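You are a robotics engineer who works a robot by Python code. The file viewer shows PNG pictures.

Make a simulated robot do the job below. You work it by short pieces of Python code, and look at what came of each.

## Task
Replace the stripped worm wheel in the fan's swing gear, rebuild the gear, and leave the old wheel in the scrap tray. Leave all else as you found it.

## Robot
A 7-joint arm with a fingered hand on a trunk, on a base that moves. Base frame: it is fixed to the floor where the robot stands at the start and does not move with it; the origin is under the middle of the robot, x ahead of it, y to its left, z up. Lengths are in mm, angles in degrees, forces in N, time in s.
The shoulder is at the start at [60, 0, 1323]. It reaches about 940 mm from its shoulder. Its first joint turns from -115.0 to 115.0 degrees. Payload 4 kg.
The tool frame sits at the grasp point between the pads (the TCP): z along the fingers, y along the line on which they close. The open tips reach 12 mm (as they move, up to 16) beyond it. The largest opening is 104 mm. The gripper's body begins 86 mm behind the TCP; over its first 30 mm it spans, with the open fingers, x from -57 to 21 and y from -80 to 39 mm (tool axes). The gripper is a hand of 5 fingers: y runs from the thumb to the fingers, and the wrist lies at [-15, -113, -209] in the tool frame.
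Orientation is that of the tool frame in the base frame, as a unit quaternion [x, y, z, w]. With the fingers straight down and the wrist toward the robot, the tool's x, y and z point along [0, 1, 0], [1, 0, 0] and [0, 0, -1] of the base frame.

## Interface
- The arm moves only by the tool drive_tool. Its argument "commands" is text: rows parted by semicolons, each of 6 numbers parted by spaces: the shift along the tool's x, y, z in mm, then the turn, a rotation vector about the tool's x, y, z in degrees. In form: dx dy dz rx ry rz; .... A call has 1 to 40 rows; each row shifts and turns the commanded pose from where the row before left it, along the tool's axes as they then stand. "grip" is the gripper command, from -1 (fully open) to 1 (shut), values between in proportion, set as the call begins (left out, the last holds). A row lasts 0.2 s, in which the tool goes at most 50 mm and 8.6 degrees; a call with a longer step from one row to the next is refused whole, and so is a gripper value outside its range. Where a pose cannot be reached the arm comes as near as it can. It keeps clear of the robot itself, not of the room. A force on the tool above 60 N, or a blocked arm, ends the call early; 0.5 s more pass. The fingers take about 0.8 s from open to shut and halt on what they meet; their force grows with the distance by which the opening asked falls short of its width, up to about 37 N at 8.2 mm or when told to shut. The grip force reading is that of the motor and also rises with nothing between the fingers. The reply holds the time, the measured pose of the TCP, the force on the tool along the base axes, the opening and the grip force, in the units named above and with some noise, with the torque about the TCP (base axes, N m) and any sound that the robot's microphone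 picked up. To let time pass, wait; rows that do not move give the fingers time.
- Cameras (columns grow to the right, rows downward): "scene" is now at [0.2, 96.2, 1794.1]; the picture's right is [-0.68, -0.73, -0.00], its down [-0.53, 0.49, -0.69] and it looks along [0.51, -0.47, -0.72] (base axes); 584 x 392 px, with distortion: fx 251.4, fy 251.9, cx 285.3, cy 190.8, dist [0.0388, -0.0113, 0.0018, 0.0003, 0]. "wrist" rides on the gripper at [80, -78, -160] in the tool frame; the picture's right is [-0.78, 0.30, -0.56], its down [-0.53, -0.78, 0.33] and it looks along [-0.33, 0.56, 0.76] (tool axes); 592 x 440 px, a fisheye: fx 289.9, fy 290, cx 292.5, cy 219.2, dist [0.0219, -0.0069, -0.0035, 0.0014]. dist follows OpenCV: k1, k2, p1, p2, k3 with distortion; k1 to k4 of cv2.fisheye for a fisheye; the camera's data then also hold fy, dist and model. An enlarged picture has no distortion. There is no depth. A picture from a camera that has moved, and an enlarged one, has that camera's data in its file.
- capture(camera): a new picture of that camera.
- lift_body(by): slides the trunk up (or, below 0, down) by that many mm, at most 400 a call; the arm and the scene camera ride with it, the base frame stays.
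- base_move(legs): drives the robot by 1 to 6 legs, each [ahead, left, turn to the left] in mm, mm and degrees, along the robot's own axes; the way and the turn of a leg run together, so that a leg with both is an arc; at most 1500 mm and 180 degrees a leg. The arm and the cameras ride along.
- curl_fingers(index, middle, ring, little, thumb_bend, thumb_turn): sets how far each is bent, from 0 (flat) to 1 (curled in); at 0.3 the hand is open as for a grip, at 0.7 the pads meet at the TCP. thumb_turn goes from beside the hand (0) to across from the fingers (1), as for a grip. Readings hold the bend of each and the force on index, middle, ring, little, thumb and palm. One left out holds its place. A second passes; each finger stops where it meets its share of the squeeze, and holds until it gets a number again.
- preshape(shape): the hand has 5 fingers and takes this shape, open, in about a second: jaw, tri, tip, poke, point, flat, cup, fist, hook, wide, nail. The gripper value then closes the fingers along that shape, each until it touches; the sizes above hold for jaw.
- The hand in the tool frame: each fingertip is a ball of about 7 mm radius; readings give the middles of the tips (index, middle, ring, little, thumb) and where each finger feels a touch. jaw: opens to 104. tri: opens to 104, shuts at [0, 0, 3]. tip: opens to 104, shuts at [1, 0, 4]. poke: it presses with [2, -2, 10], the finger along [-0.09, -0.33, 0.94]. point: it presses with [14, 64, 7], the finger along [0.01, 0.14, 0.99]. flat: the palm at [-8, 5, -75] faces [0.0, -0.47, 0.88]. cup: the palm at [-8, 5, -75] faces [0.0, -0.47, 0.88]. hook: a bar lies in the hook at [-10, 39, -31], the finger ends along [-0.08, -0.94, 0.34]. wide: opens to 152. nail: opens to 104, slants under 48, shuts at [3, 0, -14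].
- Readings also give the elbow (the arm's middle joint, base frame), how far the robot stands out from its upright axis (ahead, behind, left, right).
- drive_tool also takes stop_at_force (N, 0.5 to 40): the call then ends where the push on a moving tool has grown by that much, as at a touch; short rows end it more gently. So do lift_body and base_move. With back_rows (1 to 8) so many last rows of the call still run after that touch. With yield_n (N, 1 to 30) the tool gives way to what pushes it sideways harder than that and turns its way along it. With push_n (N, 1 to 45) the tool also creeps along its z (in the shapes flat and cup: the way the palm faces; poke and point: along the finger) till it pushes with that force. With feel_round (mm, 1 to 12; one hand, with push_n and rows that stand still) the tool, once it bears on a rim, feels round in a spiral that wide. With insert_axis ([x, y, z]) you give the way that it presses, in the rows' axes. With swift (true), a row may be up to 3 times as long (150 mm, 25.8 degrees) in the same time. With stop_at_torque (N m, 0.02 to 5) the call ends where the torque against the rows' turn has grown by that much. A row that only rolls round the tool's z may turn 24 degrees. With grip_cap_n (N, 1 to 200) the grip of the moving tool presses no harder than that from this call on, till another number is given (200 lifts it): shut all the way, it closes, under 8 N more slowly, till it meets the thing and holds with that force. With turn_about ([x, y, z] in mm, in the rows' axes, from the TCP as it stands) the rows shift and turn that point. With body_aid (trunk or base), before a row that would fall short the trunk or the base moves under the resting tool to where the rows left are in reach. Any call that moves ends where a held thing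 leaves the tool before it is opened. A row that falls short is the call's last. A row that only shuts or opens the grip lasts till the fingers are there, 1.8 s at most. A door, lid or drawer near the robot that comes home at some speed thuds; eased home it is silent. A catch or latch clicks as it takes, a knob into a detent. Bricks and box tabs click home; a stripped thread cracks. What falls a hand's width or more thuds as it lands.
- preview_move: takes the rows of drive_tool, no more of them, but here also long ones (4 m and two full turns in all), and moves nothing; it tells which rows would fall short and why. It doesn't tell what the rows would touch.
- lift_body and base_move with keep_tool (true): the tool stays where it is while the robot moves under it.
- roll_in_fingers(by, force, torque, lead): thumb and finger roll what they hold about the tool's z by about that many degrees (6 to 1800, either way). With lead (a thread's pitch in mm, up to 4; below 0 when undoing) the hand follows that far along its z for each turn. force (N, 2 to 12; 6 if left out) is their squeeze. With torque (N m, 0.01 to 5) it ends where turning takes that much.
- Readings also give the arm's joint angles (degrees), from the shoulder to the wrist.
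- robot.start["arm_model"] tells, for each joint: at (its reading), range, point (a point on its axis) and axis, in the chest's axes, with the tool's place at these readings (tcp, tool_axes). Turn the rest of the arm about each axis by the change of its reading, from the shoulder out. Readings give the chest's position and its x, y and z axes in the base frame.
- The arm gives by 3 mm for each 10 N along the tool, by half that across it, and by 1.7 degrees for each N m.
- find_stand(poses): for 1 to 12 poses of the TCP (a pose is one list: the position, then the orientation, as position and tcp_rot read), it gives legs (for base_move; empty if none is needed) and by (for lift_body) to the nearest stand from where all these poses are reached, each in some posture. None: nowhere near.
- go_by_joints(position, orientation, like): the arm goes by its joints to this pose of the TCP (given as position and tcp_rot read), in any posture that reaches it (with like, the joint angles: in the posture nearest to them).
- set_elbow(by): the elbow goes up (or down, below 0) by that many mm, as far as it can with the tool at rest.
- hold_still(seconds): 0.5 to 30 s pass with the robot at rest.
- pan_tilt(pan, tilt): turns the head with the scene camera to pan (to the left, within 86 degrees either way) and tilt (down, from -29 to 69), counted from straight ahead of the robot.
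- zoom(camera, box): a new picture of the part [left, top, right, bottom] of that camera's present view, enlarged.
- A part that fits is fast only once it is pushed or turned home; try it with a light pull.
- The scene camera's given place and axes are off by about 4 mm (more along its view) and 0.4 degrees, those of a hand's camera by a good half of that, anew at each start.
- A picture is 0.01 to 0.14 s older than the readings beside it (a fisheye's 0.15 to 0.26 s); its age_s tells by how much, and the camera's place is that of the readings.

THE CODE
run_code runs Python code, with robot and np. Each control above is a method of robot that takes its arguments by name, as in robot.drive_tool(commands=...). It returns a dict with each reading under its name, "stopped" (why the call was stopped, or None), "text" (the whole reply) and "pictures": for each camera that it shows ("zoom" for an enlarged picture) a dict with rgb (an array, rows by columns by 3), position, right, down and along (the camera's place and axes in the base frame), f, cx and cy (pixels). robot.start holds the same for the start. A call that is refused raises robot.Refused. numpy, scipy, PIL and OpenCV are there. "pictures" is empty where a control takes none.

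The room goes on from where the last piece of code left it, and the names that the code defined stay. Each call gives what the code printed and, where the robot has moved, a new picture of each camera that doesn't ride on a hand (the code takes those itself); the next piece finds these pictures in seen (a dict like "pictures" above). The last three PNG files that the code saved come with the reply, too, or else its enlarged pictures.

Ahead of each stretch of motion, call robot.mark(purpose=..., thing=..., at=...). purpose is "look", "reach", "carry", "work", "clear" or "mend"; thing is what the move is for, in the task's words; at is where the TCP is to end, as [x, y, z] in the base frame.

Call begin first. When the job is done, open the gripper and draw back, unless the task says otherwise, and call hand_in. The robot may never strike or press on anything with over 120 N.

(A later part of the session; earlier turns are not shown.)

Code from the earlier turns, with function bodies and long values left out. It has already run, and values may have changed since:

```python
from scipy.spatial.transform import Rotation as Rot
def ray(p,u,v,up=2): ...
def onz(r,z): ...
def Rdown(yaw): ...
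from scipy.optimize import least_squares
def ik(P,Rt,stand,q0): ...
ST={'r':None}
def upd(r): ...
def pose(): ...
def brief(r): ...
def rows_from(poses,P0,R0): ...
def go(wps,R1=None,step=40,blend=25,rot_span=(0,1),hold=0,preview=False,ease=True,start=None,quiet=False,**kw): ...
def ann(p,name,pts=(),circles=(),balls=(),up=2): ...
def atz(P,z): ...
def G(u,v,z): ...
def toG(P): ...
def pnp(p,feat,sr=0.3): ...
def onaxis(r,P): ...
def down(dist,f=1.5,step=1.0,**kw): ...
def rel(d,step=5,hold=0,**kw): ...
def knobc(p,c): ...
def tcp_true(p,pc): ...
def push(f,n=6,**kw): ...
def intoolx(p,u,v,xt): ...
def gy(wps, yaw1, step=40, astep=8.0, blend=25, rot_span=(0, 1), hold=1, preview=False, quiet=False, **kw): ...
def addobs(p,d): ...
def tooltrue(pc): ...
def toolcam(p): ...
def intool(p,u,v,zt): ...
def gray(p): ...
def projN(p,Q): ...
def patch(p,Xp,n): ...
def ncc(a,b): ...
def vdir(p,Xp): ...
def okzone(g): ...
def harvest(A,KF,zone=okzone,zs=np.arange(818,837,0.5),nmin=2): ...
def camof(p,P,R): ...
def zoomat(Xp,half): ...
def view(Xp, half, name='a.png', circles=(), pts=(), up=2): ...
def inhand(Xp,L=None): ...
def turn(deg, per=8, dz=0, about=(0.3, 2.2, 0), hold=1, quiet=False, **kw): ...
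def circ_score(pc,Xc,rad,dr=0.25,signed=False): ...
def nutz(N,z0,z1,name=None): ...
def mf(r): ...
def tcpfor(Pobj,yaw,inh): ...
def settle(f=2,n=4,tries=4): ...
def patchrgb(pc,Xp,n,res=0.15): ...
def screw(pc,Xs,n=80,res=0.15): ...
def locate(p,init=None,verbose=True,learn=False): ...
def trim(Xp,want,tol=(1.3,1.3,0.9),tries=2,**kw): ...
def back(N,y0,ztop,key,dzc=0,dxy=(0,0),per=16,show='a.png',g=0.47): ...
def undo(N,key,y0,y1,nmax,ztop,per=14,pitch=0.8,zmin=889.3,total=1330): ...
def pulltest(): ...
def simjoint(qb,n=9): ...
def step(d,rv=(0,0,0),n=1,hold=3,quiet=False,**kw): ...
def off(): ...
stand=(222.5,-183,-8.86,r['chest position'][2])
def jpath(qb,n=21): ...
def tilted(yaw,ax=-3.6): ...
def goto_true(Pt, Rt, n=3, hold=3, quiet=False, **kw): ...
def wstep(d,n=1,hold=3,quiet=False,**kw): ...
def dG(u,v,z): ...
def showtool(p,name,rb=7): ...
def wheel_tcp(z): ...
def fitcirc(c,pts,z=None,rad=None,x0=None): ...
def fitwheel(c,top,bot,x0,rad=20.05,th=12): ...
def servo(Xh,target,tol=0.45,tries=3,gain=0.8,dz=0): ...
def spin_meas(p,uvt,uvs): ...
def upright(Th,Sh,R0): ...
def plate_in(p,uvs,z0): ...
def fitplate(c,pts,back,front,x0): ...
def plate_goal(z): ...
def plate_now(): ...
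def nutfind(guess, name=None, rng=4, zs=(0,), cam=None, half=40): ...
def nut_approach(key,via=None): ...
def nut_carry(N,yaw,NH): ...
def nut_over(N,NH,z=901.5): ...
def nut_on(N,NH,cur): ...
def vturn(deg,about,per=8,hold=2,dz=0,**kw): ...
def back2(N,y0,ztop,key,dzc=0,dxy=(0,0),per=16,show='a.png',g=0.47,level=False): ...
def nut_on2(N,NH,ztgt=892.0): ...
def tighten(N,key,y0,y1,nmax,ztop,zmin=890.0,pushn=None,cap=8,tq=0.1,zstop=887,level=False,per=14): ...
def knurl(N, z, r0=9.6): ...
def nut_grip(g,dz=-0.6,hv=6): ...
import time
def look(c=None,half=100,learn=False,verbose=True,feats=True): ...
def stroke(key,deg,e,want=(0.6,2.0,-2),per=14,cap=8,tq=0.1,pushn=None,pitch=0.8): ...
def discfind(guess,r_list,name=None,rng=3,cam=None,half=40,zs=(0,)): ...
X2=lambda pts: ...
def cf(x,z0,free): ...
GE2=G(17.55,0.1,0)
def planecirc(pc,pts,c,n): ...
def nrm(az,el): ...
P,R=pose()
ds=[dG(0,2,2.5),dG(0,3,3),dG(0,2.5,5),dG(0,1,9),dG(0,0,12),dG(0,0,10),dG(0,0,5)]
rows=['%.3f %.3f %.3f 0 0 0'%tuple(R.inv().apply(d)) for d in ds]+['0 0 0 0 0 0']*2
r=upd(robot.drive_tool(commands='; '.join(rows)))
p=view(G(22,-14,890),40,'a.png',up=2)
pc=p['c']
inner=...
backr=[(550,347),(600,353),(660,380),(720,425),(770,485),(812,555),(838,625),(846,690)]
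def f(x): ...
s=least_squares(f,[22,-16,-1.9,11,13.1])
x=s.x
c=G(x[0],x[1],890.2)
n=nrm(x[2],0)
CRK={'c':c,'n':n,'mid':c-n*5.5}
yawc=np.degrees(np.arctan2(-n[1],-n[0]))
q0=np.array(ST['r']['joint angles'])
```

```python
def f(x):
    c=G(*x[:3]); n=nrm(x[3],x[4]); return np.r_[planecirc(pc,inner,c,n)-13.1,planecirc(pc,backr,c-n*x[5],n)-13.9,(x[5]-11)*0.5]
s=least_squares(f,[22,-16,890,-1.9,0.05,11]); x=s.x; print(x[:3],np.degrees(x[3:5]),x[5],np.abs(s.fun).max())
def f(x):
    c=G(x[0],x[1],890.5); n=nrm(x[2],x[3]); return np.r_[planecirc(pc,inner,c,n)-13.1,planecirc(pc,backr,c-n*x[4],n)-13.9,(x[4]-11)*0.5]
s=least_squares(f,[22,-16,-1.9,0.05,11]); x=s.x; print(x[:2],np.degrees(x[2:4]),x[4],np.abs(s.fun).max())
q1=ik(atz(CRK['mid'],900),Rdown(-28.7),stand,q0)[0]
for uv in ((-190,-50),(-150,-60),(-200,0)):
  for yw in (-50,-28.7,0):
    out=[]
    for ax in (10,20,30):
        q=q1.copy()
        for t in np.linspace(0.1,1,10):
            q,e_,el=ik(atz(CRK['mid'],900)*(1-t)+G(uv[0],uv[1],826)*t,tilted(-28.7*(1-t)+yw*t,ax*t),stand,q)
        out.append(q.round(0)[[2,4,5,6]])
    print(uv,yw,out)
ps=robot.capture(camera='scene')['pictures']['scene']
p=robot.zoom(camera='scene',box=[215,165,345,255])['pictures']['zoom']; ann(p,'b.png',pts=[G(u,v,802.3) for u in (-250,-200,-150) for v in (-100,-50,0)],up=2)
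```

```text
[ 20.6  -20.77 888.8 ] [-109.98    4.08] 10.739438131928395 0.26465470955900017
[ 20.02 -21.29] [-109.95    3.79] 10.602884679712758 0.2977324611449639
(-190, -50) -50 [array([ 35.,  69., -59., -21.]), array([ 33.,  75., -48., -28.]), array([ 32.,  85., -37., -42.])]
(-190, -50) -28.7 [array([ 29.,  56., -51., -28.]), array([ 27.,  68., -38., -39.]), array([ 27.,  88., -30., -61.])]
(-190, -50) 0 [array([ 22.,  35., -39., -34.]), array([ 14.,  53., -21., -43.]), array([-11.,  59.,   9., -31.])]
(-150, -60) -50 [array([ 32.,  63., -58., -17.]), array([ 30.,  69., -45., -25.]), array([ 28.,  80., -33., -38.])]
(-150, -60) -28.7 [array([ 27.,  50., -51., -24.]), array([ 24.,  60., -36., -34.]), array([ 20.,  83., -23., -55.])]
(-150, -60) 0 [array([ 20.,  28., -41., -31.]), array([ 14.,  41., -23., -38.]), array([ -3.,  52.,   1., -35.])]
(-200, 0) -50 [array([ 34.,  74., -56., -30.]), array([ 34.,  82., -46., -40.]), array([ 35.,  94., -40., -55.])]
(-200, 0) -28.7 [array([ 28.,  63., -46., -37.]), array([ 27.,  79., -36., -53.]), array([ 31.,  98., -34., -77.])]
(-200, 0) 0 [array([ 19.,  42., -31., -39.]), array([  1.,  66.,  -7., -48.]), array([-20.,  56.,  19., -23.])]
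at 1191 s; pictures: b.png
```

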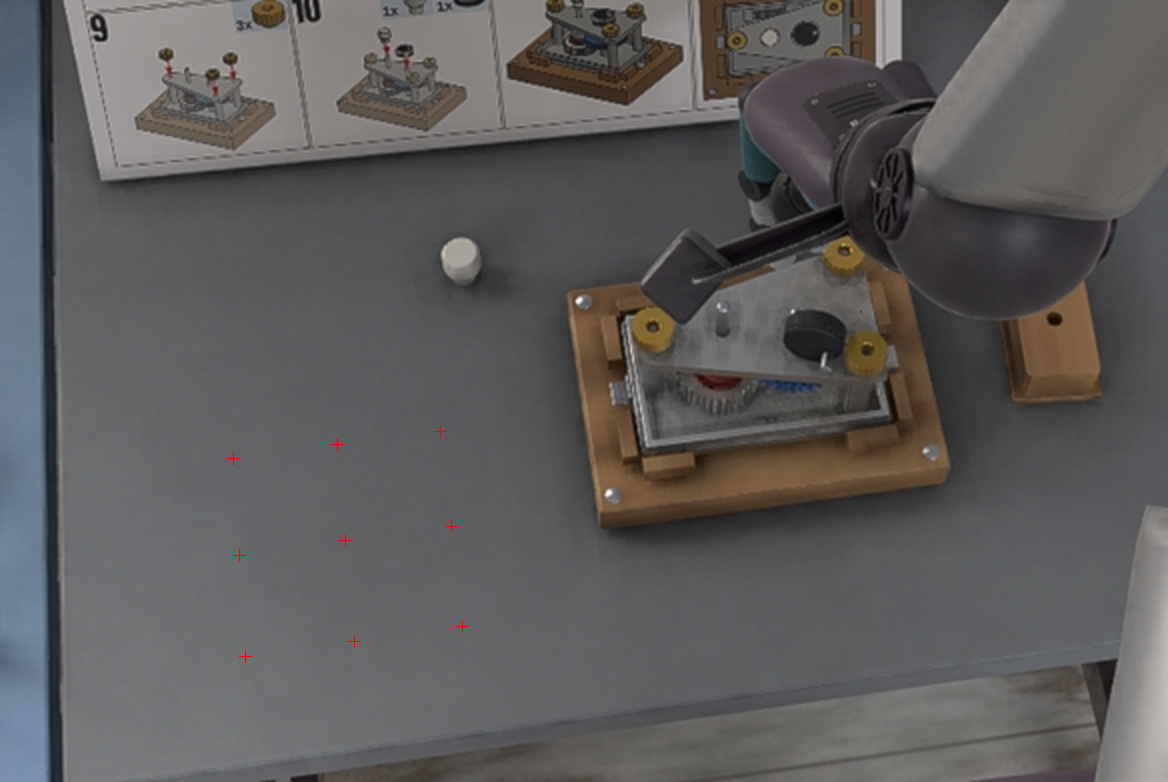

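```python
MID=G(22.05,-15.7,0); YC=-28.5
robot.mark(purpose='mend',thing='crank',at=list(atz(MID,899.3)))
L=ST['L']; Rn=Rdown(YC)
r=goto_true(atz(MID,923),Rn,n=6,hold=4,grip=0.42); print(r['fingertips'],r['joint angles'])
L=look(); print(inhand(atz(MID,896)))
p=view(G(22,-14,895),45,'a.png',up=2,pts=[CRK['c']]); pc=p['c']
```

```text
t 1192.9 P [663.3, -252.1, 923.9] yaw -28.4 tilt(-0.1,-0.1) F [0.1, -0.2, 1.1] T [0.01, -0.01, -0.01] w 28.6 gf 0.0 ff [0.0, 0.0, 0.1, 0.0, 0.1, 0.1] stop None
    {'mean force': [0.33, -0.2, 0.01], "joints allow a turn about the tool's z of": [320.0, -70.0]}
[[9.0, 22.2, 3.9], [-8.9, 21.5, 4.4], [-25.5, -7.0, -56.3], [-36.6, -8.4, -61.2], [-0.2, -23.1, 3.3]] [12.1, 65.2, 15.8, 122.8, 27.0, -48.8, -16.0]
look n 2 [0.08, 0.08] res 0.01 G [ 22.49 -17.07 923.39] true-read [ 0.76  0.01 -0.51] rot [-0.  -0.  -0.1]
[ 0.93  1.16 27.39]
at 1193 s; pictures: scene, a.png
```

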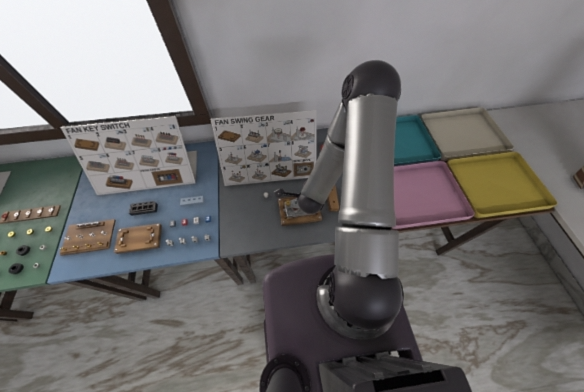

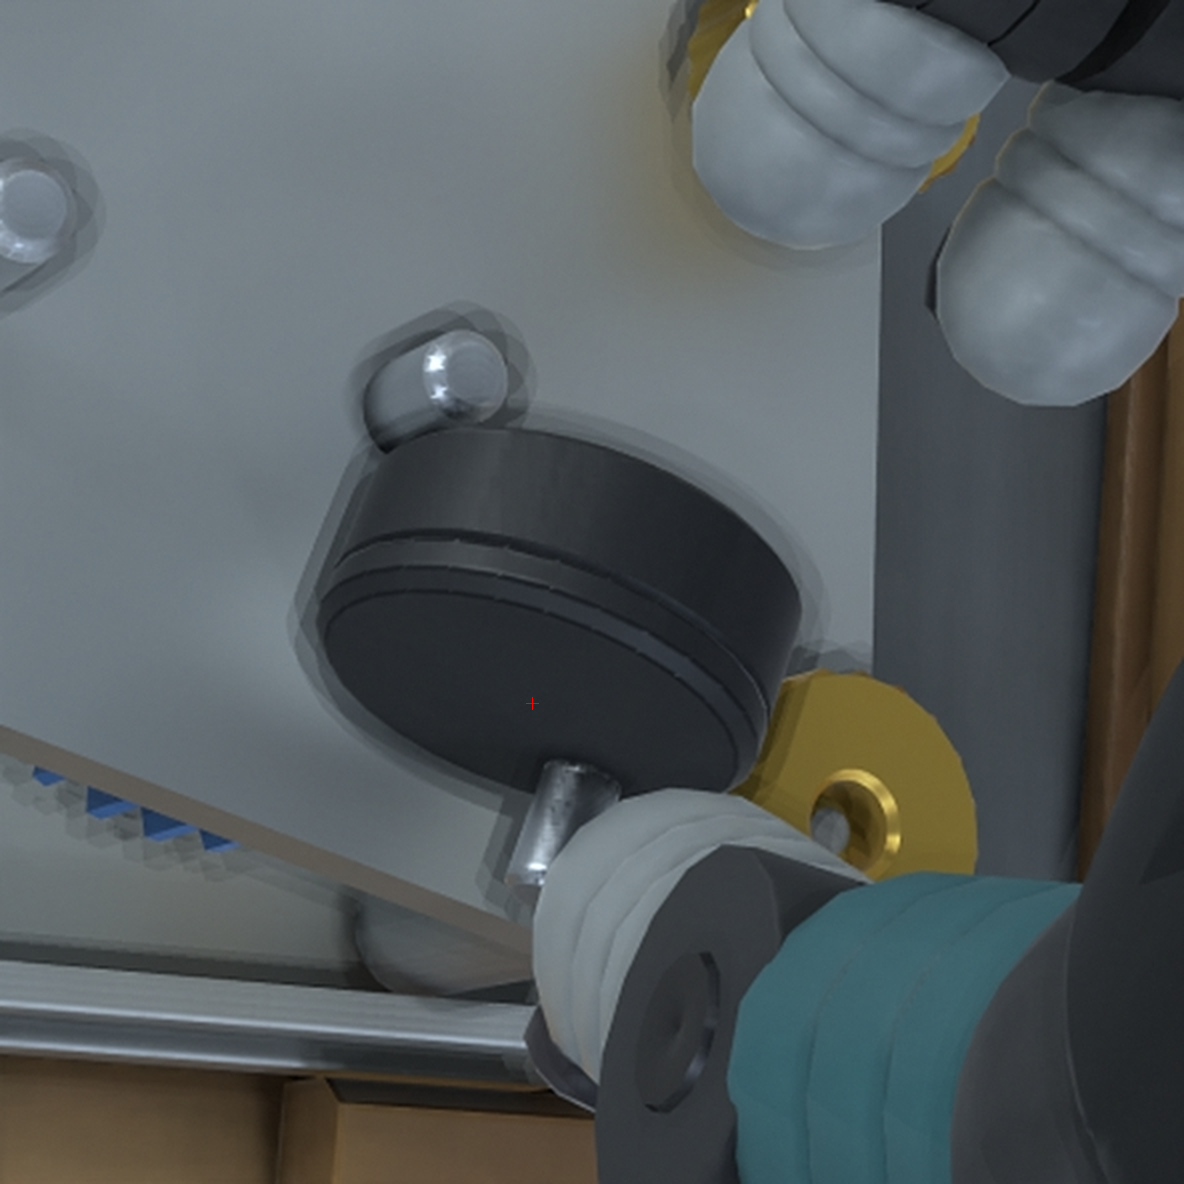

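```python
r=goto_true(atz(MID,899.6),Rdown(YC),n=5,hold=4,grip=0.56); print(r['fingertips'])
L=look(); e=inhand(atz(MID,896)); print(e)
p=view(G(22,-14,895),40,'a.png',up=2,pts=[CRK['c']]); pc=p['c']
```

```text
t 1194.8 P [665.6, -252.1, 901.3] yaw -28.4 tilt(-0.1,-0.1) F [0.0, 0.7, 0.2] T [0.0, 0.01, 0.02] w 19.9 gf 0.0 ff [0.0, 0.0, 0.1, 0.1, 0.0, 0.0] stop None
    {'mean force': [-0.2, 0.1, -0.2], "joints allow a turn about the tool's z of": [320.0, -70.0]}
[[8.6, 18.1, 4.2], [-9.4, 18.0, 4.1], [-24.6, -7.1, -54.8], [-36.6, -8.4, -61.2], [-0.5, -19.8, 3.4]]
look n 3 [0.08, 0.08, 0.08] res 0.06 G [ 22.23 -15.18 900.08] true-read [ 0.37 -0.01 -1.22] rot [-0.17  0.12 -0.12]
[ 0.01 -0.55  4.08]
at 1195 s; pictures: scene, a.png
```

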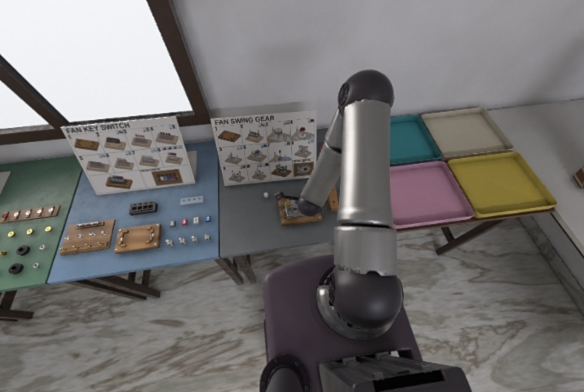

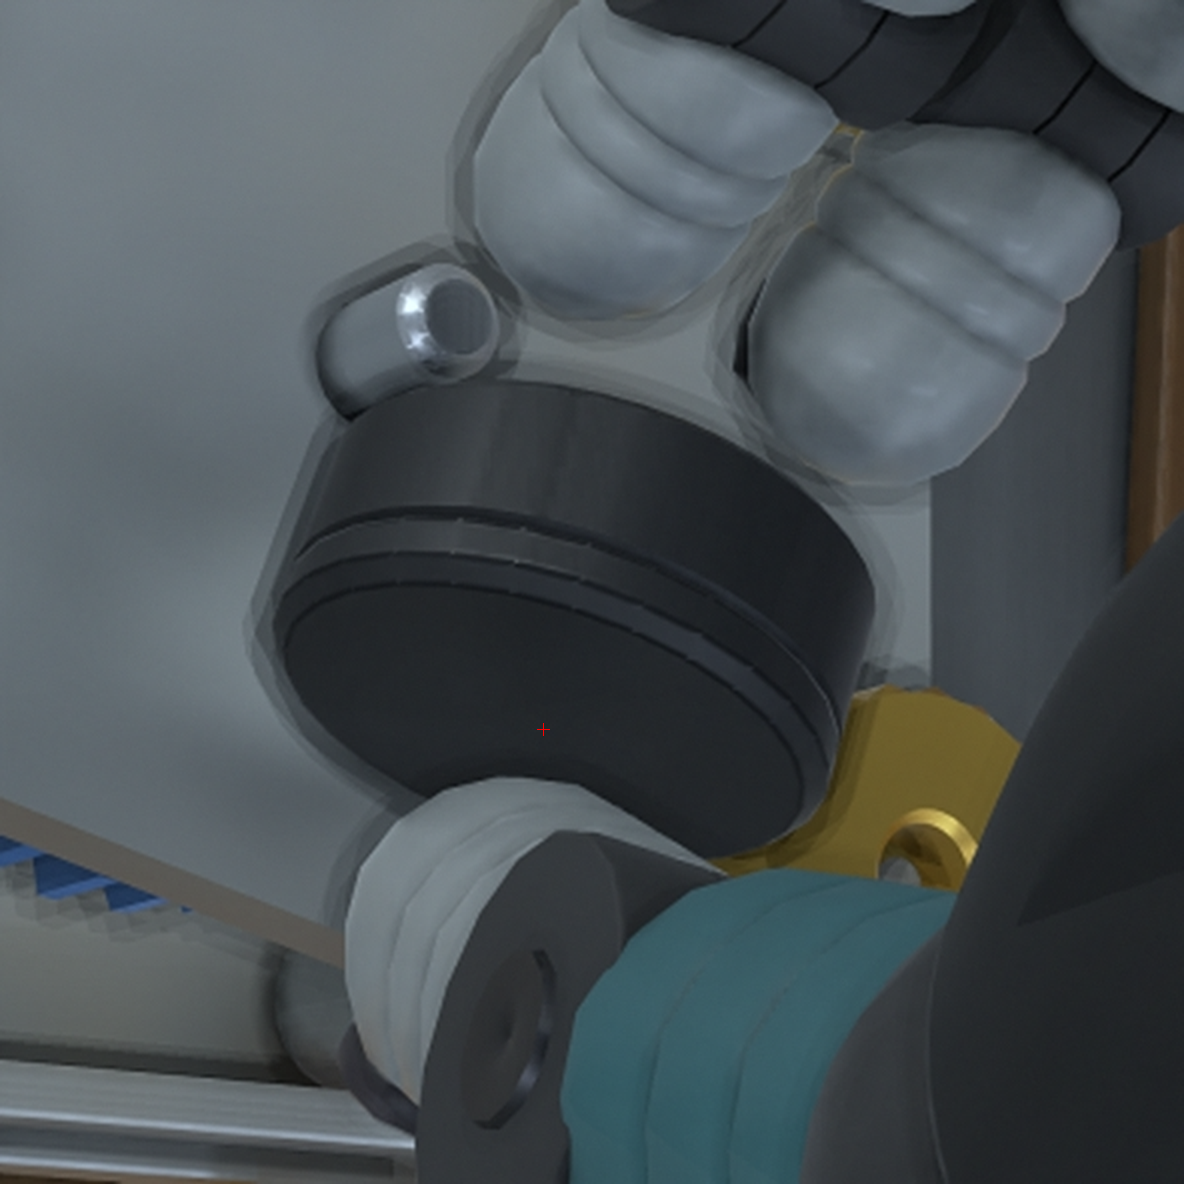

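```python
r=upd(robot.drive_tool(commands='0 0 0 0 0 0',grip=1,grip_cap_n=6)); brief(r); print(r['fingertips'])
time.sleep(0.3)
L=look(); p=view(G(22,-14,895),40,'a.png',up=2,pts=[CRK['c']]); pc=p['c']
```

```text
t 1196.3 P [665.5, -252.1, 901.3] yaw -28.4 tilt(-0.1,-0.1) F [0.0, 0.6, 0.3] T [0.03, 0.02, 0.01] w 6.1 gf 6.2 ff [3.4, 2.9, 0.0, 0.0, 6.3, 0.0] stop None
    {'mean force': [0.1, -0.34, 0.22], 'touch': [[10.2, 5.0, 4.0], [-7.9, 6.0, 3.7], None, None, [0.2, -5.0, 3.0]], "joints allow a turn about the tool's z of": [320.0, -70.0]}
[[9.7, 8.9, 3.9], [-8.7, 11.7, 4.1], [-25.7, -7.4, -61.5], [-35.7, -8.2, -66.2], [-0.1, -10.9, 3.4]]
look n 3 [0.08, 0.08, 0.08] res 0.06 G [ 22.19 -15.23 900.06] true-read [ 0.43  0.03 -1.24] rot [-0.16  0.11 -0.12]
at 1196 s; pictures: scene, a.png
```

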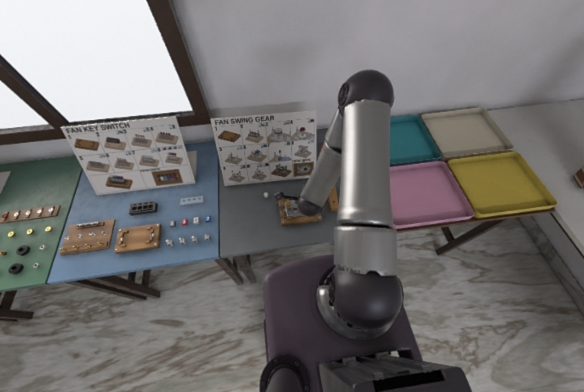

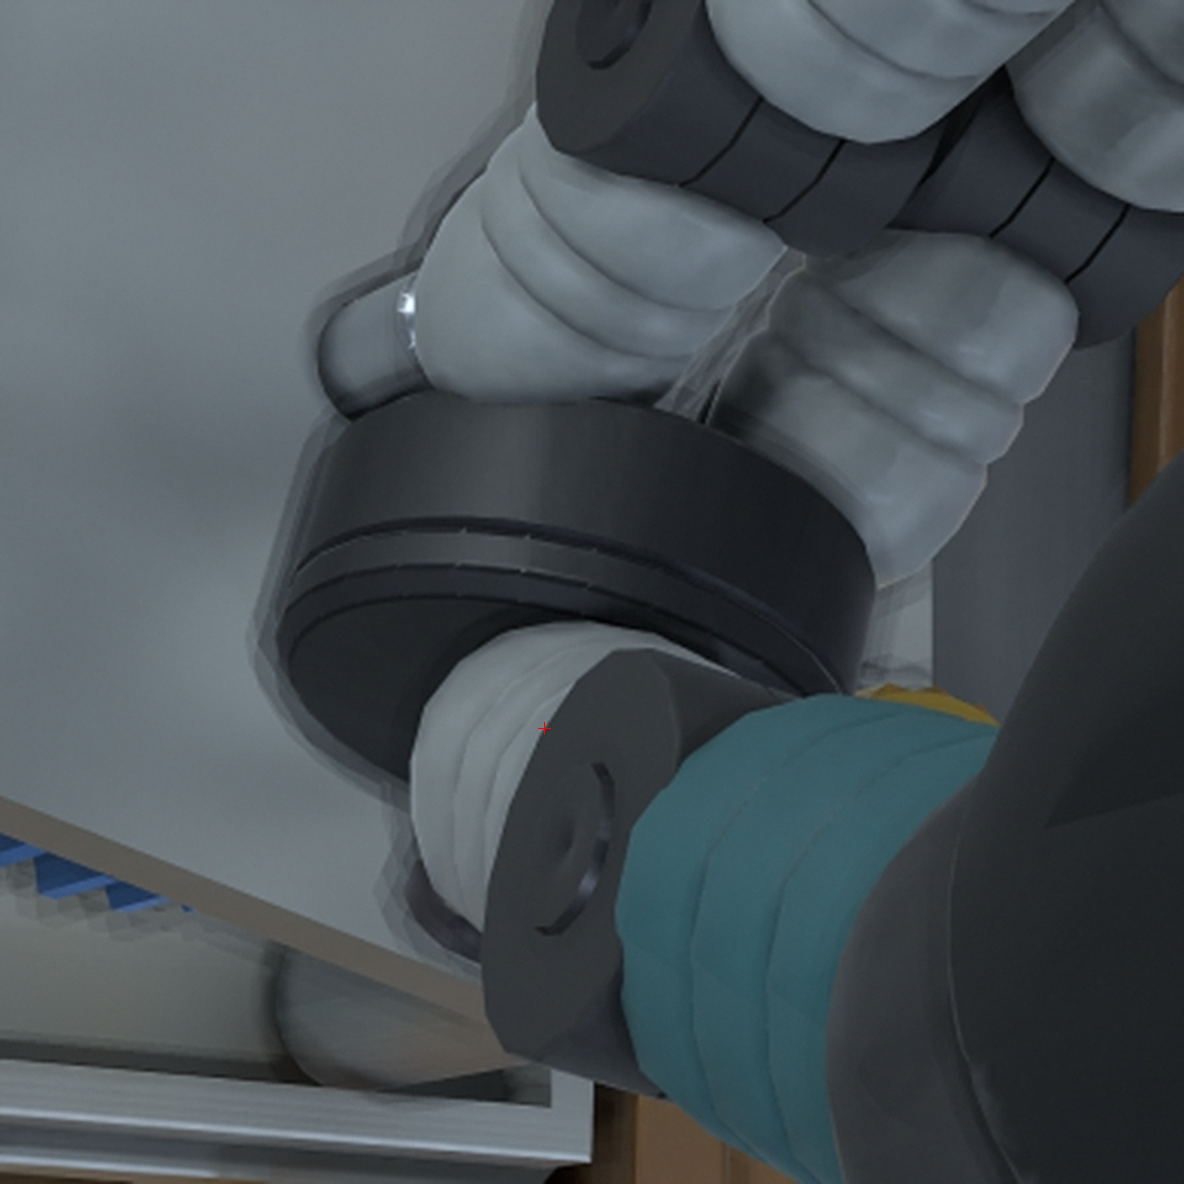

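```python
P,R=pose(); Rl=tilted(YC,38); PV=G(-195,-50,800.3); Pl=PV-Rl.apply([0,5.1,23.7])
print(toG(Pl))
wps=[atz(P,948),atz(Pl,948),Pl+[0,0,9]]
gy(wps,YC,ax=38,blend=30,hold=3,step=34,rot_span=(0.25,0.95),preview=True)
robot.mark(purpose='mend',thing='crank',at=list(Pl))
r=gy(wps,YC,ax=38,blend=30,hold=3,step=34,rot_span=(0.25,0.95)); print(r['joint angles'],r['fingertips'])
time.sleep(0.3); P,R=pose(); p=zoomat(P+R.apply([0,0,10]),50); ann(camof(p,P,R),'a.png',up=1)
```

```text
[-191.39  -40.06  822.12]
17 every row is in reach
fingertips at the last pose, as now bent (base frame): [[683.0, -31.0, 823.0], [676.0, -48.0, 822.0], [690.0, -74.0, 885.0], [687.0, -85.0, 890.0], [664.0, -32.0, 837.0]]
t 1199.9 P [673.0, -37.3, 832.1] yaw -28.0 tilt(-30.9,16.8) F [-0.5, 0.3, -0.6] T [-0.02, 0.0, -0.02] w 7.3 gf 6.1 ff [3.4, 2.6, 0.0, 0.0, 5.7, 0.1] stop None
    {'mean force': [0.24, 0.49, -0.2], 'touch': [[9.2, 4.3, 3.8], [-9.5, 6.7, 3.0], None, None, [0.5, -4.9, 2.9]], "joints allow a turn about the tool's z of": [110.0, -50.0]}
[-3.0, 82.4, 27.8, 87.4, 112.3, -29.2, -88.3] [[9.7, 8.9, 3.9], [-8.7, 11.7, 4.1], [-25.1, -4.9, -65.6], [-36.9, -5.3, -70.5], [-0.1, -10.9, 3.4]]
at 1200 s; pictures: scene, a.png
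```

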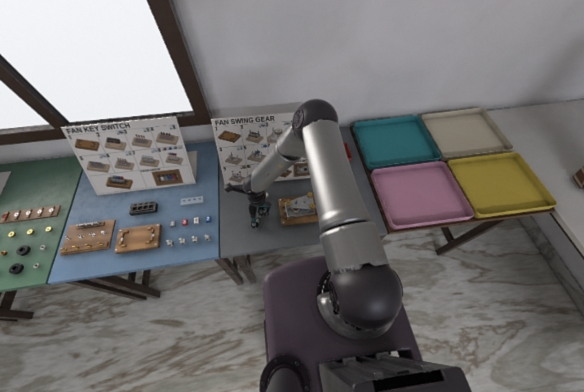

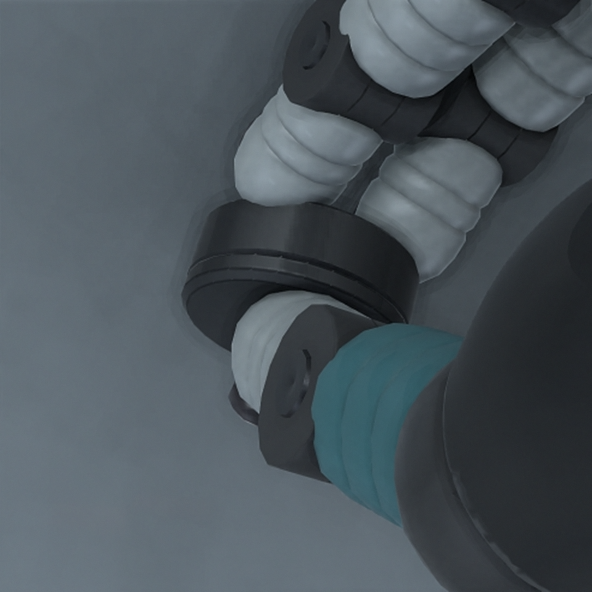

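```python
P,R=pose(); d=R.inv().apply([0,0,-1.1])
r=upd(robot.drive_tool(commands='; '.join(['%.3f %.3f %.3f 0 0 0'%tuple(d)]*10+['0 0 0 0 0 0']*3),stop_at_force=2.2)); brief(r); print(r['fingertips'])
time.sleep(0.3); P,R=pose(); p=zoomat(P+R.apply([0,0,10]),50); ann(camof(p,P,R),'a.png',up=1)
p=robot.zoom(camera='scene',box=[235,195,285,235])['pictures']['zoom']; ann(p,'b.png',up=1)
```

```text
t 1202.7 P [672.8, -36.4, 821.4] yaw -28.0 tilt(-30.9,16.8) F [-0.3, 0.7, 0.4] T [-0.01, 0.0, -0.03] w 7.3 gf 6.5 ff [3.2, 2.5, 0.1, 0.1, 6.0, 0.0] stop None
    {'mean force': [0.08, 0.18, 0.14], 'touch': [[9.6, 5.2, 4.0], [-8.8, 6.1, 3.1], None, None, [-0.2, -5.8, 2.8]], "joints allow a turn about the tool's z of": [100.0, -50.0]}
[[9.7, 8.9, 3.9], [-8.7, 11.7, 4.1], [-25.1, -4.9, -65.6], [-36.9, -5.3, -70.5], [-0.1, -10.9, 3.4]]
at 1203 s; pictures: scene, a.png, b.png
```

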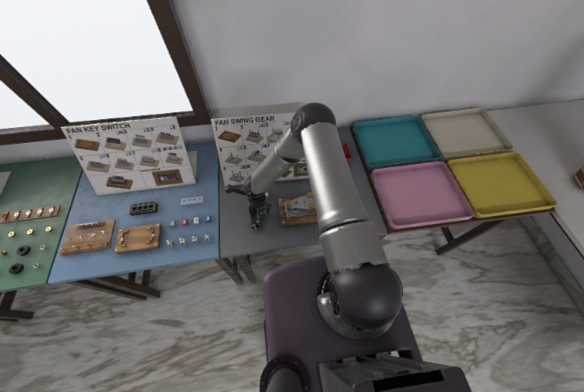

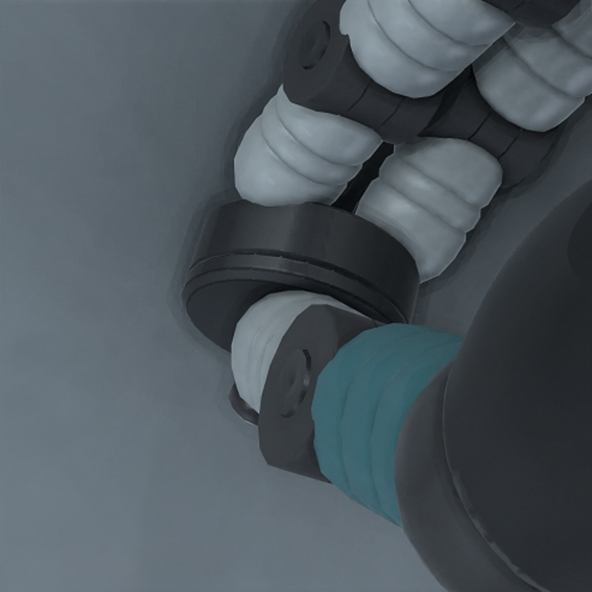

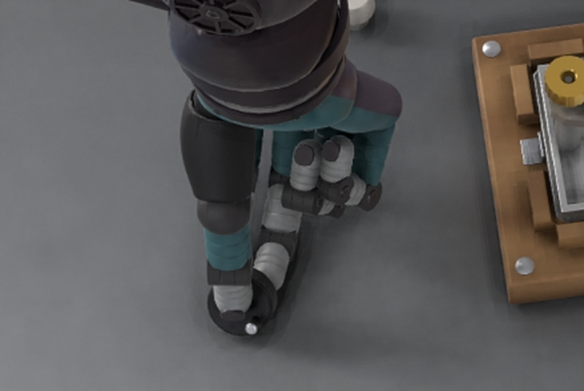

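```python
P,R=pose(); d=R.inv().apply([0,0,-0.6])
r=upd(robot.drive_tool(commands='; '.join(['%.3f %.3f %.3f 0 0 0'%tuple(d)]*6+['0 0 0 0 0 0']*3),stop_at_force=2.0)); brief(r); print(r['fingertips'])
time.sleep(0.3); P,R=pose(); p=zoomat(P+R.apply([0,0,10]),50); ann(camof(p,P,R),'a.png',up=1)
p=robot.zoom(camera='scene',box=[235,195,285,235])['pictures']['zoom']; ann(p,'b.png',up=1)
```

```text
t 1204.0 P [674.6, -35.7, 820.8] yaw -28.0 tilt(-30.9,16.8) F [0.9, -0.2, 0.7] T [0.02, 0.02, 0.01] w 7.4 gf 5.8 ff [3.3, 2.4, 0.1, 0.0, 6.5, 0.1] stop stopped in row 4: the force on the tool changed by as much as was asked; the commanded pose now lies on the row's line, as far along as the tool got
    {'touch': [[8.7, 4.7, 4.4], [-8.4, 6.3, 3.1], None, None, [0.0, -4.4, 2.8]], "joints allow a turn about the tool's z of": [100.0, -50.0], 'stopped in row 4': "the force on the tool changed by as much as was asked; the commanded pose now lies on the row's line, as far along as the tool got"}
[[9.7, 8.9, 3.9], [-8.7, 10.7, 3.3], [-25.1, -4.9, -65.6], [-36.9, -5.3, -70.5], [-0.1, -10.9, 3.4]]
at 1204 s; pictures: scene, a.png, b.png
```

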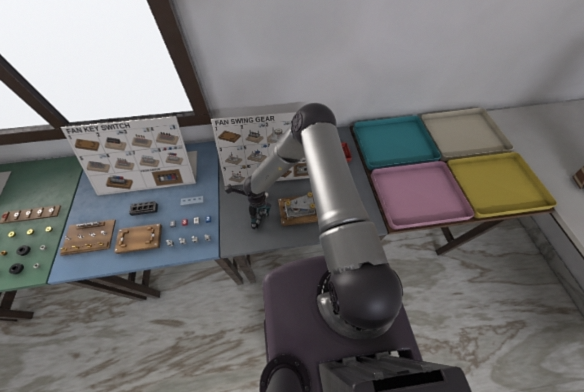

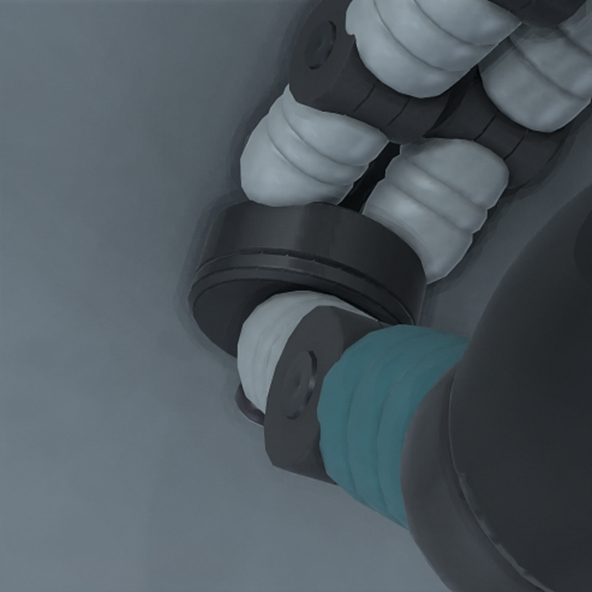

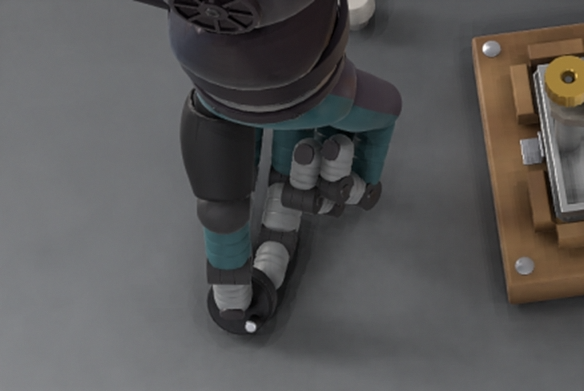

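```python
P,R=pose(); h=Rdown(YC).apply([0,1,0]); Z_=np.array([0,0,1.0])
r=upd(robot.drive_tool(commands='0 0 0 0 0 0',grip=0.74)); brief(r)
ds=[3*h+1*Z_,4*h+1.5*Z_,4*h+1.5*Z_,4*h+1.5*Z_,4*h+2*Z_,4*h+5*Z_,2*h+10*Z_,8*Z_]
rows=['%.3f %.3f %.3f 0 0 0'%tuple(R.inv().apply(d)) for d in ds]+['0 0 0 0 0 0']*3
r=upd(robot.drive_tool(commands='; '.join(rows),grip=0.66)); brief(r)
time.sleep(0.3); P,R=pose(); p=zoomat(PV+14*h+[0,0,8],60); ann(camof(p,P,R),'a.png',up=1)
p=robot.zoom(camera='scene',box=[235,195,285,235])['pictures']['zoom']; ann(p,'b.png',up=1)
```

```text
t 1204.7 P [674.6, -35.5, 820.6] yaw -28.0 tilt(-30.9,16.8) F [0.3, -0.1, 1.0] T [-0.02, 0.0, -0.03] w 12.0 gf 0.0 ff [0.1, 0.8, 0.1, 0.0, 0.1, 0.1] stop None
    {'mean force': [-0.19, 0.1, 1.03], 'touch': [None, [-9.0, 32.9, -0.6], None, None, None], "joints allow a turn about the tool's z of": [100.0, -50.0]}
t 1207.0 P [694.2, -49.1, 850.2] yaw -28.0 tilt(-30.9,16.8) F [0.2, -0.1, 0.2] T [-0.04, -0.01, 0.0] w 17.4 gf 0.1 ff [0.0, 0.0, 0.0, 0.0, 0.0, 0.0] stop None
    {'mean force': [-0.27, -0.36, 0.44], "joints allow a turn about the tool's z of": [100.0, -50.0]}
at 1207 s; pictures: scene, a.png, b.png
```

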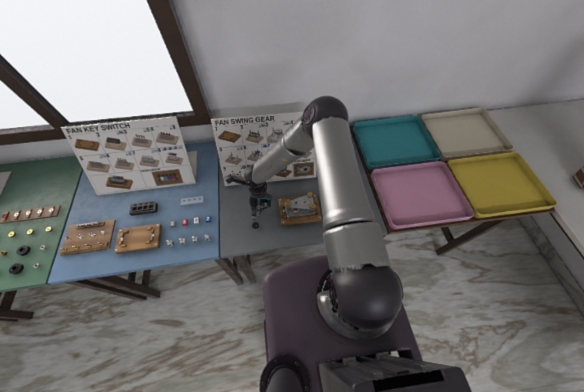

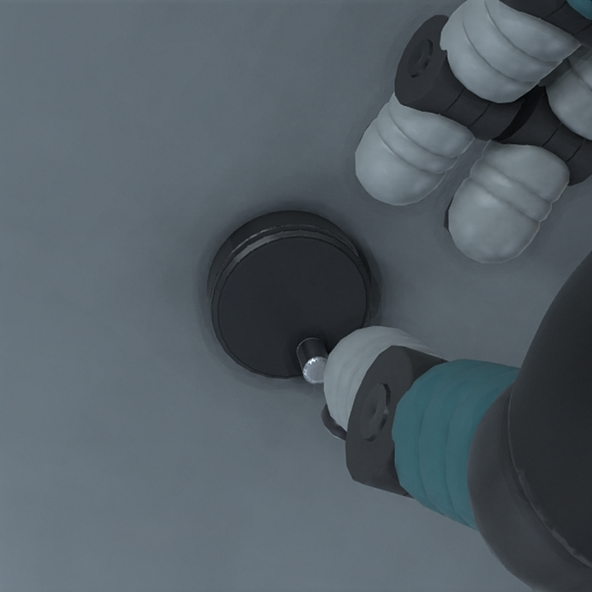

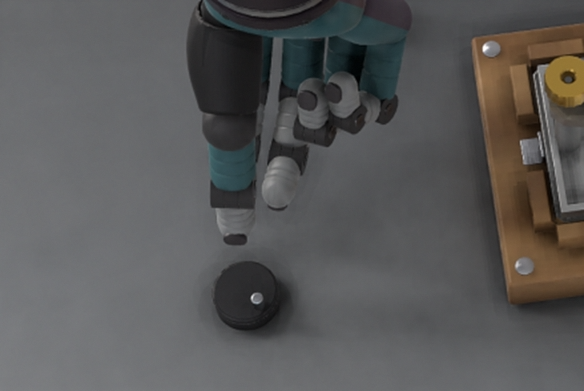

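```python
CRL=[(13.1,0)]
g,e,s,pc=discfind(atz(PV+15*h,811),CRL,'a.png',rng=6,half=40); print(toG(g),s)
P,R=pose(); p=zoomat(PV+14*h+[0,0,8],60); pcc=camof(p,P,R)
pin=onz(ray(pcc,315,370,up=1),819.4); d=toG(pin)-toG(g); PA=np.degrees(np.arctan2(d[1],d[0])); print(d,PA)
```

```text
[-191.73  -41.74  811.  ] 3.3537548
[ 4.83 -6.81  8.4 ] -54.65743275928579
at 1207 s; pictures: a.png
```

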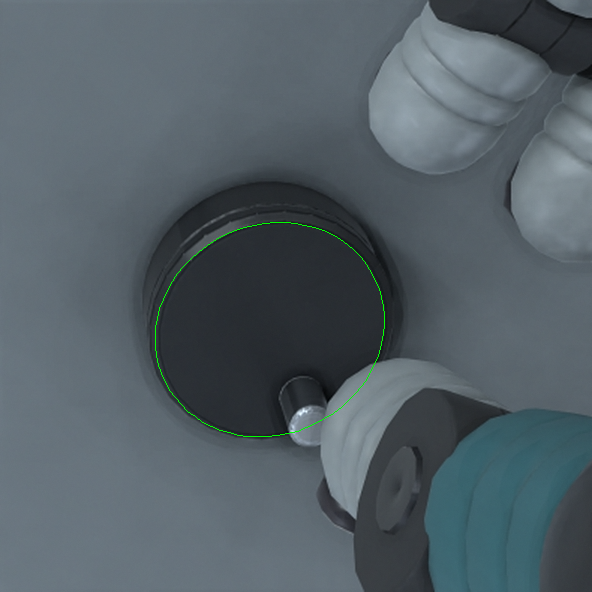

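```python
YP=-52.5; P,R=pose()
robot.mark(purpose='reach',thing='crank',at=list(atz(g,812.5)))
wps=[atz((P+g)/2,853),atz(g,848),atz(g,836)]
r=gy(wps,YP,ax=0.3,blend=8,hold=4,step=12,rot_span=(0,0.8),grip=0.22); print(r['joint angles'])
time.sleep(0.3)
CRL=[(13.1,0),(14,-2.8)]
g,e,s,pc=discfind(g,CRL,'a.png',rng=6,half=45); print(toG(g),e,s)
```

```text
Traceback (most recent call last):
  File "code283", line 4, in <module>
    r=gy(wps,YP,ax=0.3,blend=8,hold=4,step=12,rot_span=(0,0.8),grip=0.22); print(r['joint angles'])
Refused: row 2 steps farther than a row can; nothing moved
at 1207 s; pictures: scene
```

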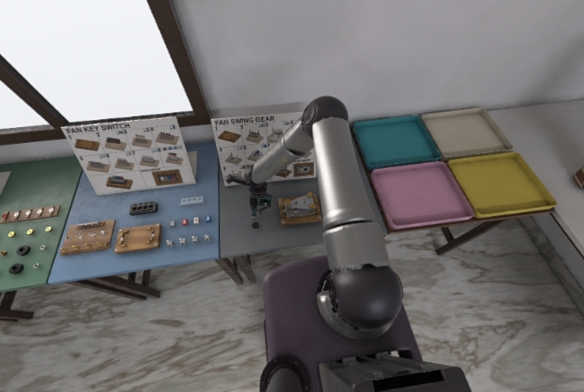

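```python
from scipy.spatial.transform import Slerp
def curve(ctrl,R1,n,hold=3,rspan=(0,1),start=None,**kw):
    P0,R0=pose() if start is None else start; pts=[P0]+[np.array(c,float) for c in ctrl]; sl=Slerp([0,1],Rot.concatenate([R0,R1])); ps=[]
    for i in range(1,n+1):
        t=i/n; t=0.5*t+0.5*(3*t*t-2*t**3); Q=list(pts)
        while len(Q)>1: Q=[a*(1-t)+b*t for a,b in zip(Q[:-1],Q[1:])]
        ps.append((Q[0],sl(np.clip((t-rspan[0])/(rspan[1]-rspan[0]),0,1))))
    r=upd(robot.drive_tool(commands=rows_from(ps+[ps[-1]]*hold,P0,R0),**kw)); ST['R']=R1; brief(r); return r
r=curve([atz(g,856),atz(g,852),atz(g,836)],tilted(YP,0.3),9,hold=4,rspan=(0,0.85),grip=0.22); print(r['joint angles'])
time.sleep(0.3)
CRL=[(13.1,0),(14,-2.8)]
g,e,s,pc=discfind(g,CRL,'a.png',rng=6,half=45); print(toG(g),e,s)
```

```text
t 1209.7 P [672.7, -35.6, 837.4] yaw -52.9 tilt(-0.4,0.1) F [0.6, 0.5, -0.6] T [-0.05, -0.02, -0.02] w 39.8 gf 0.1 ff [0.0, 0.1, 0.0, 0.0, 0.0, 0.1] stop None
    {'mean force': [0.22, -0.12, 0.32], "joints allow a turn about the tool's z of": [260.0, -360.0]}
[-41.5, 78.9, 5.0, 93.4, 95.7, -41.7, -12.3]
[-191.96  -40.21  811.  ] [-0.23  1.11 26.4 ] 6.190757
at 1210 s; pictures: scene, a.png
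```

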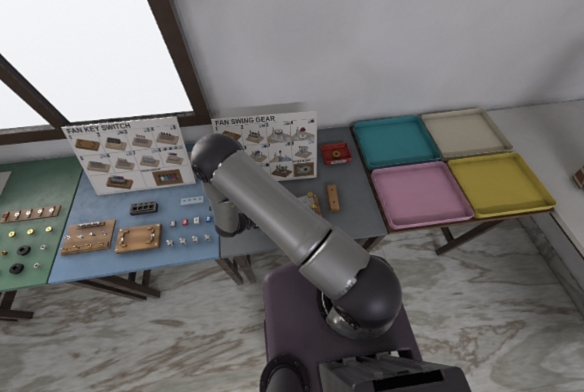

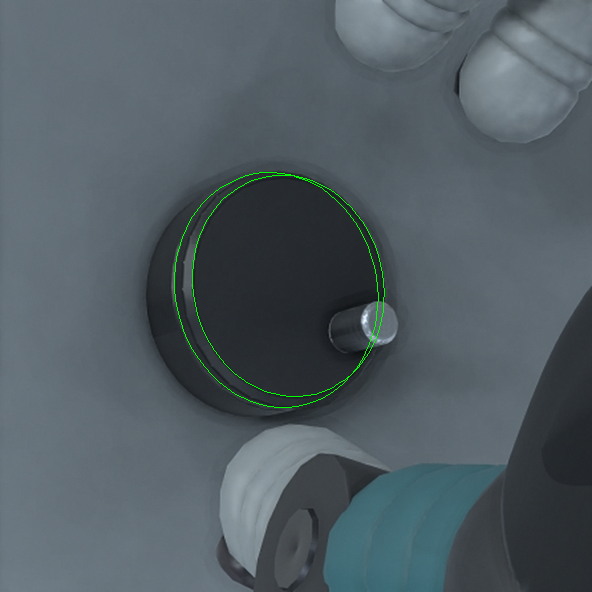

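```python
Rn=tilted(YP,0.3); Pn=g-Rn.apply([0.0,0.6,2.6])
r=go([Pn+[0,0,12],Pn],Rn,step=8,hold=3,blend=4,grip=0.36)
time.sleep(0.2)
g2,e,s,pc=discfind(g,CRL,'a.png',rng=3,half=45); print(toG(g2),e,s,r['fingertips'])
if 'touch' not in r and np.linalg.norm(e[:2]-[0,0.6])<2.5:
    robot.mark(purpose='work',thing='crank',at=list(pose()[0]-[0,0,1.5]))
    d=(e[:2]-[0,0.6])*0.7
    r=upd(robot.drive_tool(commands='%.2f %.2f 0.5 0 0 0; 0 0 0 0 0 0; 0 0 0 0 0 0; 0 0 0 0 0 0'%tuple(d),push_n=1.0)); brief(r)
```

```text
t 1211.3 P [673.7, -34.9, 812.7] yaw -52.4 tilt(0.1,0.5) F [-0.5, -0.4, -0.8] T [0.0, -0.01, 0.03] w 32.4 gf 0.2 ff [0.0, 0.0, 0.0, 0.1, 0.0, 0.0] stop None
    {'mean force': [0.4, 0.04, -0.16], "joints allow a turn about the tool's z of": [260.0, -360.0]}
[-193.84  -39.83  811.  ] [ 0.02 -0.12  1.7 ] 6.50638 [[9.1, 24.2, 4.6], [-8.0, 24.0, 3.7], [-24.2, -7.0, -55.0], [-35.3, -7.7, -62.4], [-0.3, -23.2, 3.5]]
t 1212.5 P [673.4, -35.6, 812.8] yaw -52.4 tilt(0.1,0.5) F [1.3, -0.7, 1.3] T [-0.05, -0.01, 0.03] w 34.1 gf 0.0 ff [0.0, 1.5, 0.1, 0.1, 0.0, 0.0] stop None
    {'mean force': [0.01, -0.15, 0.95], 'touch': [None, [-13.1, 22.8, 11.7], None, None, None], "joints allow a turn about the tool's z of": [260.0, -360.0]}
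at 1212 s; pictures: scene, a.png
```

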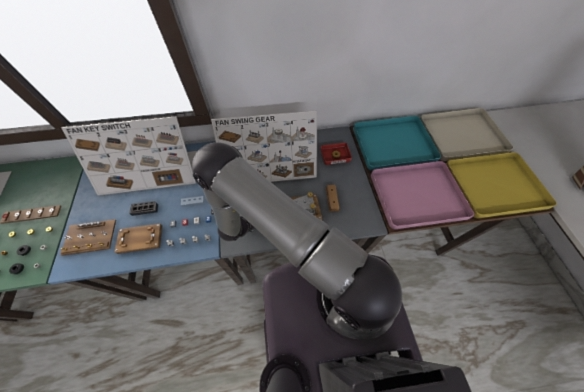

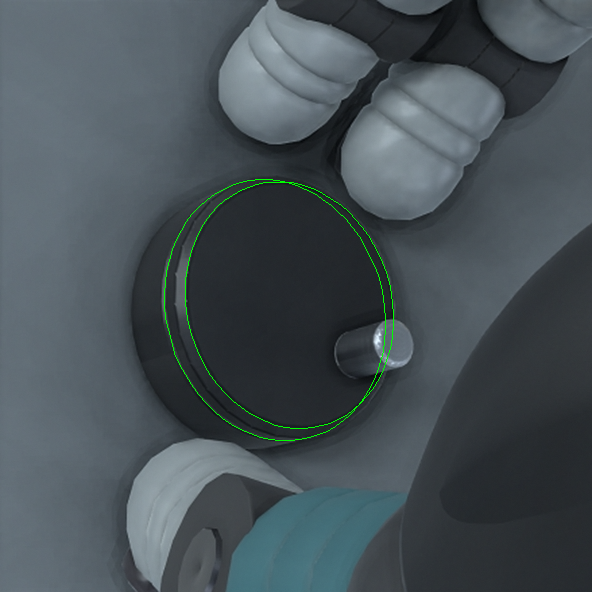

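```python
r=upd(robot.drive_tool(commands='0 0 0 0 0 0',grip=1,grip_cap_n=6)); brief(r); print(r['fingertips'])
if r['gripper_force']<4.5: r=upd(robot.drive_tool(commands='0 0 0 0 0 0; 0 0 0 0 0 0',grip=1,grip_cap_n=6)); brief(r); print(r['fingertips'])
time.sleep(0.3)
P,R=pose(); g3,e,s,pc=discfind(P+R.apply([0,0,0.8]),CRL,'a.png',rng=4,half=40); print(toG(g3),e,s)
```

```text
t 1213.6 P [673.1, -35.4, 812.8] yaw -52.4 tilt(0.1,0.5) F [0.6, -0.4, 1.6] T [0.01, -0.01, 0.0] w 21.0 gf 6.0 ff [2.5, 3.9, 0.0, 0.1, 5.2, 0.1] stop None
    {'mean force': [0.21, -0.68, 2.16], 'touch': [[5.6, 13.0, 5.7], [-8.1, 13.1, 5.8], None, None, [0.1, -12.6, 2.9]], "joints allow a turn about the tool's z of": [260.0, -360.0]}
[[9.3, 16.9, 3.7], [-9.3, 17.7, 3.8], [-25.3, -6.9, -56.8], [-36.0, -8.0, -64.5], [0.1, -19.6, 3.5]]
[-193.77  -40.53  812.  ] [ 0.28 -0.61  0.81] 6.8296127
at 1214 s; pictures: scene, a.png
```

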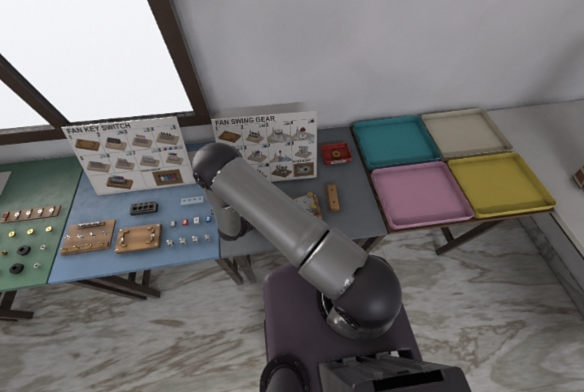

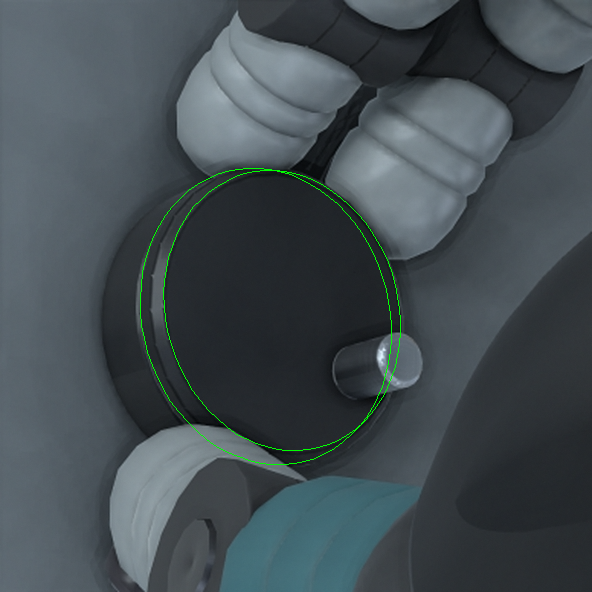

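```python
CH=e.copy()
robot.mark(purpose='carry',thing='crank',at=list(atz(GE2,890)))
P,R=pose(); Rn=tilted(2,0.3); Ph=atz(GE2,901)-Rn.apply(CH)-[1.4,0.2,-1.2]
r=gy([atz(P,935),atz(Ph,935),Ph],2,ax=0.3,blend=25,hold=4,step=34,rot_span=(0.1,0.9)); print(r['joint angles'])
time.sleep(0.2)
L=look(); g,e,s,pc=discfind(L['Pt']+L['Rt'].apply(CH),CRL,None,rng=2,cam=L,half=40); print('crank',toG(g),e,s,np.degrees(L['Rt'].apply([0,0,1])[:2]))
ann(pc,'a.png',circles=[(g,13.1),(g-[0,0,11],13.85)],up=2)
```

```text
t 1217.3 P [679.8, -249.6, 902.5] yaw 1.9 tilt(-0.6,-0.3) F [0.5, 0.8, 0.2] T [0.03, 0.03, 0.02] w 20.4 gf 6.1 ff [2.1, 3.5, 0.1, 0.1, 5.2, 0.1] stop None
    {'mean force': [0.26, 0.24, -0.53], 'touch': [[5.8, 12.3, 4.1], [-6.9, 13.4, 3.9], None, None, [0.4, -12.9, 4.9]], "joints allow a turn about the tool's z of": [350.0, -320.0]}
[2.0, 67.6, -4.1, 116.9, -17.2, -41.8, 3.4]
look n 3 [0.08, 0.08, 0.08] res 0.01 G [ 18.43  -0.41 900.44] true-read [ 1.34 -0.94 -2.06] rot [-0.05  0.03  0.06]
crank [ 19.01   0.76 899.64] [-0.78  1.06  0.79] 6.6146965 [-0.59 -0.3 ]
at 1217 s; pictures: scene, a.png
```

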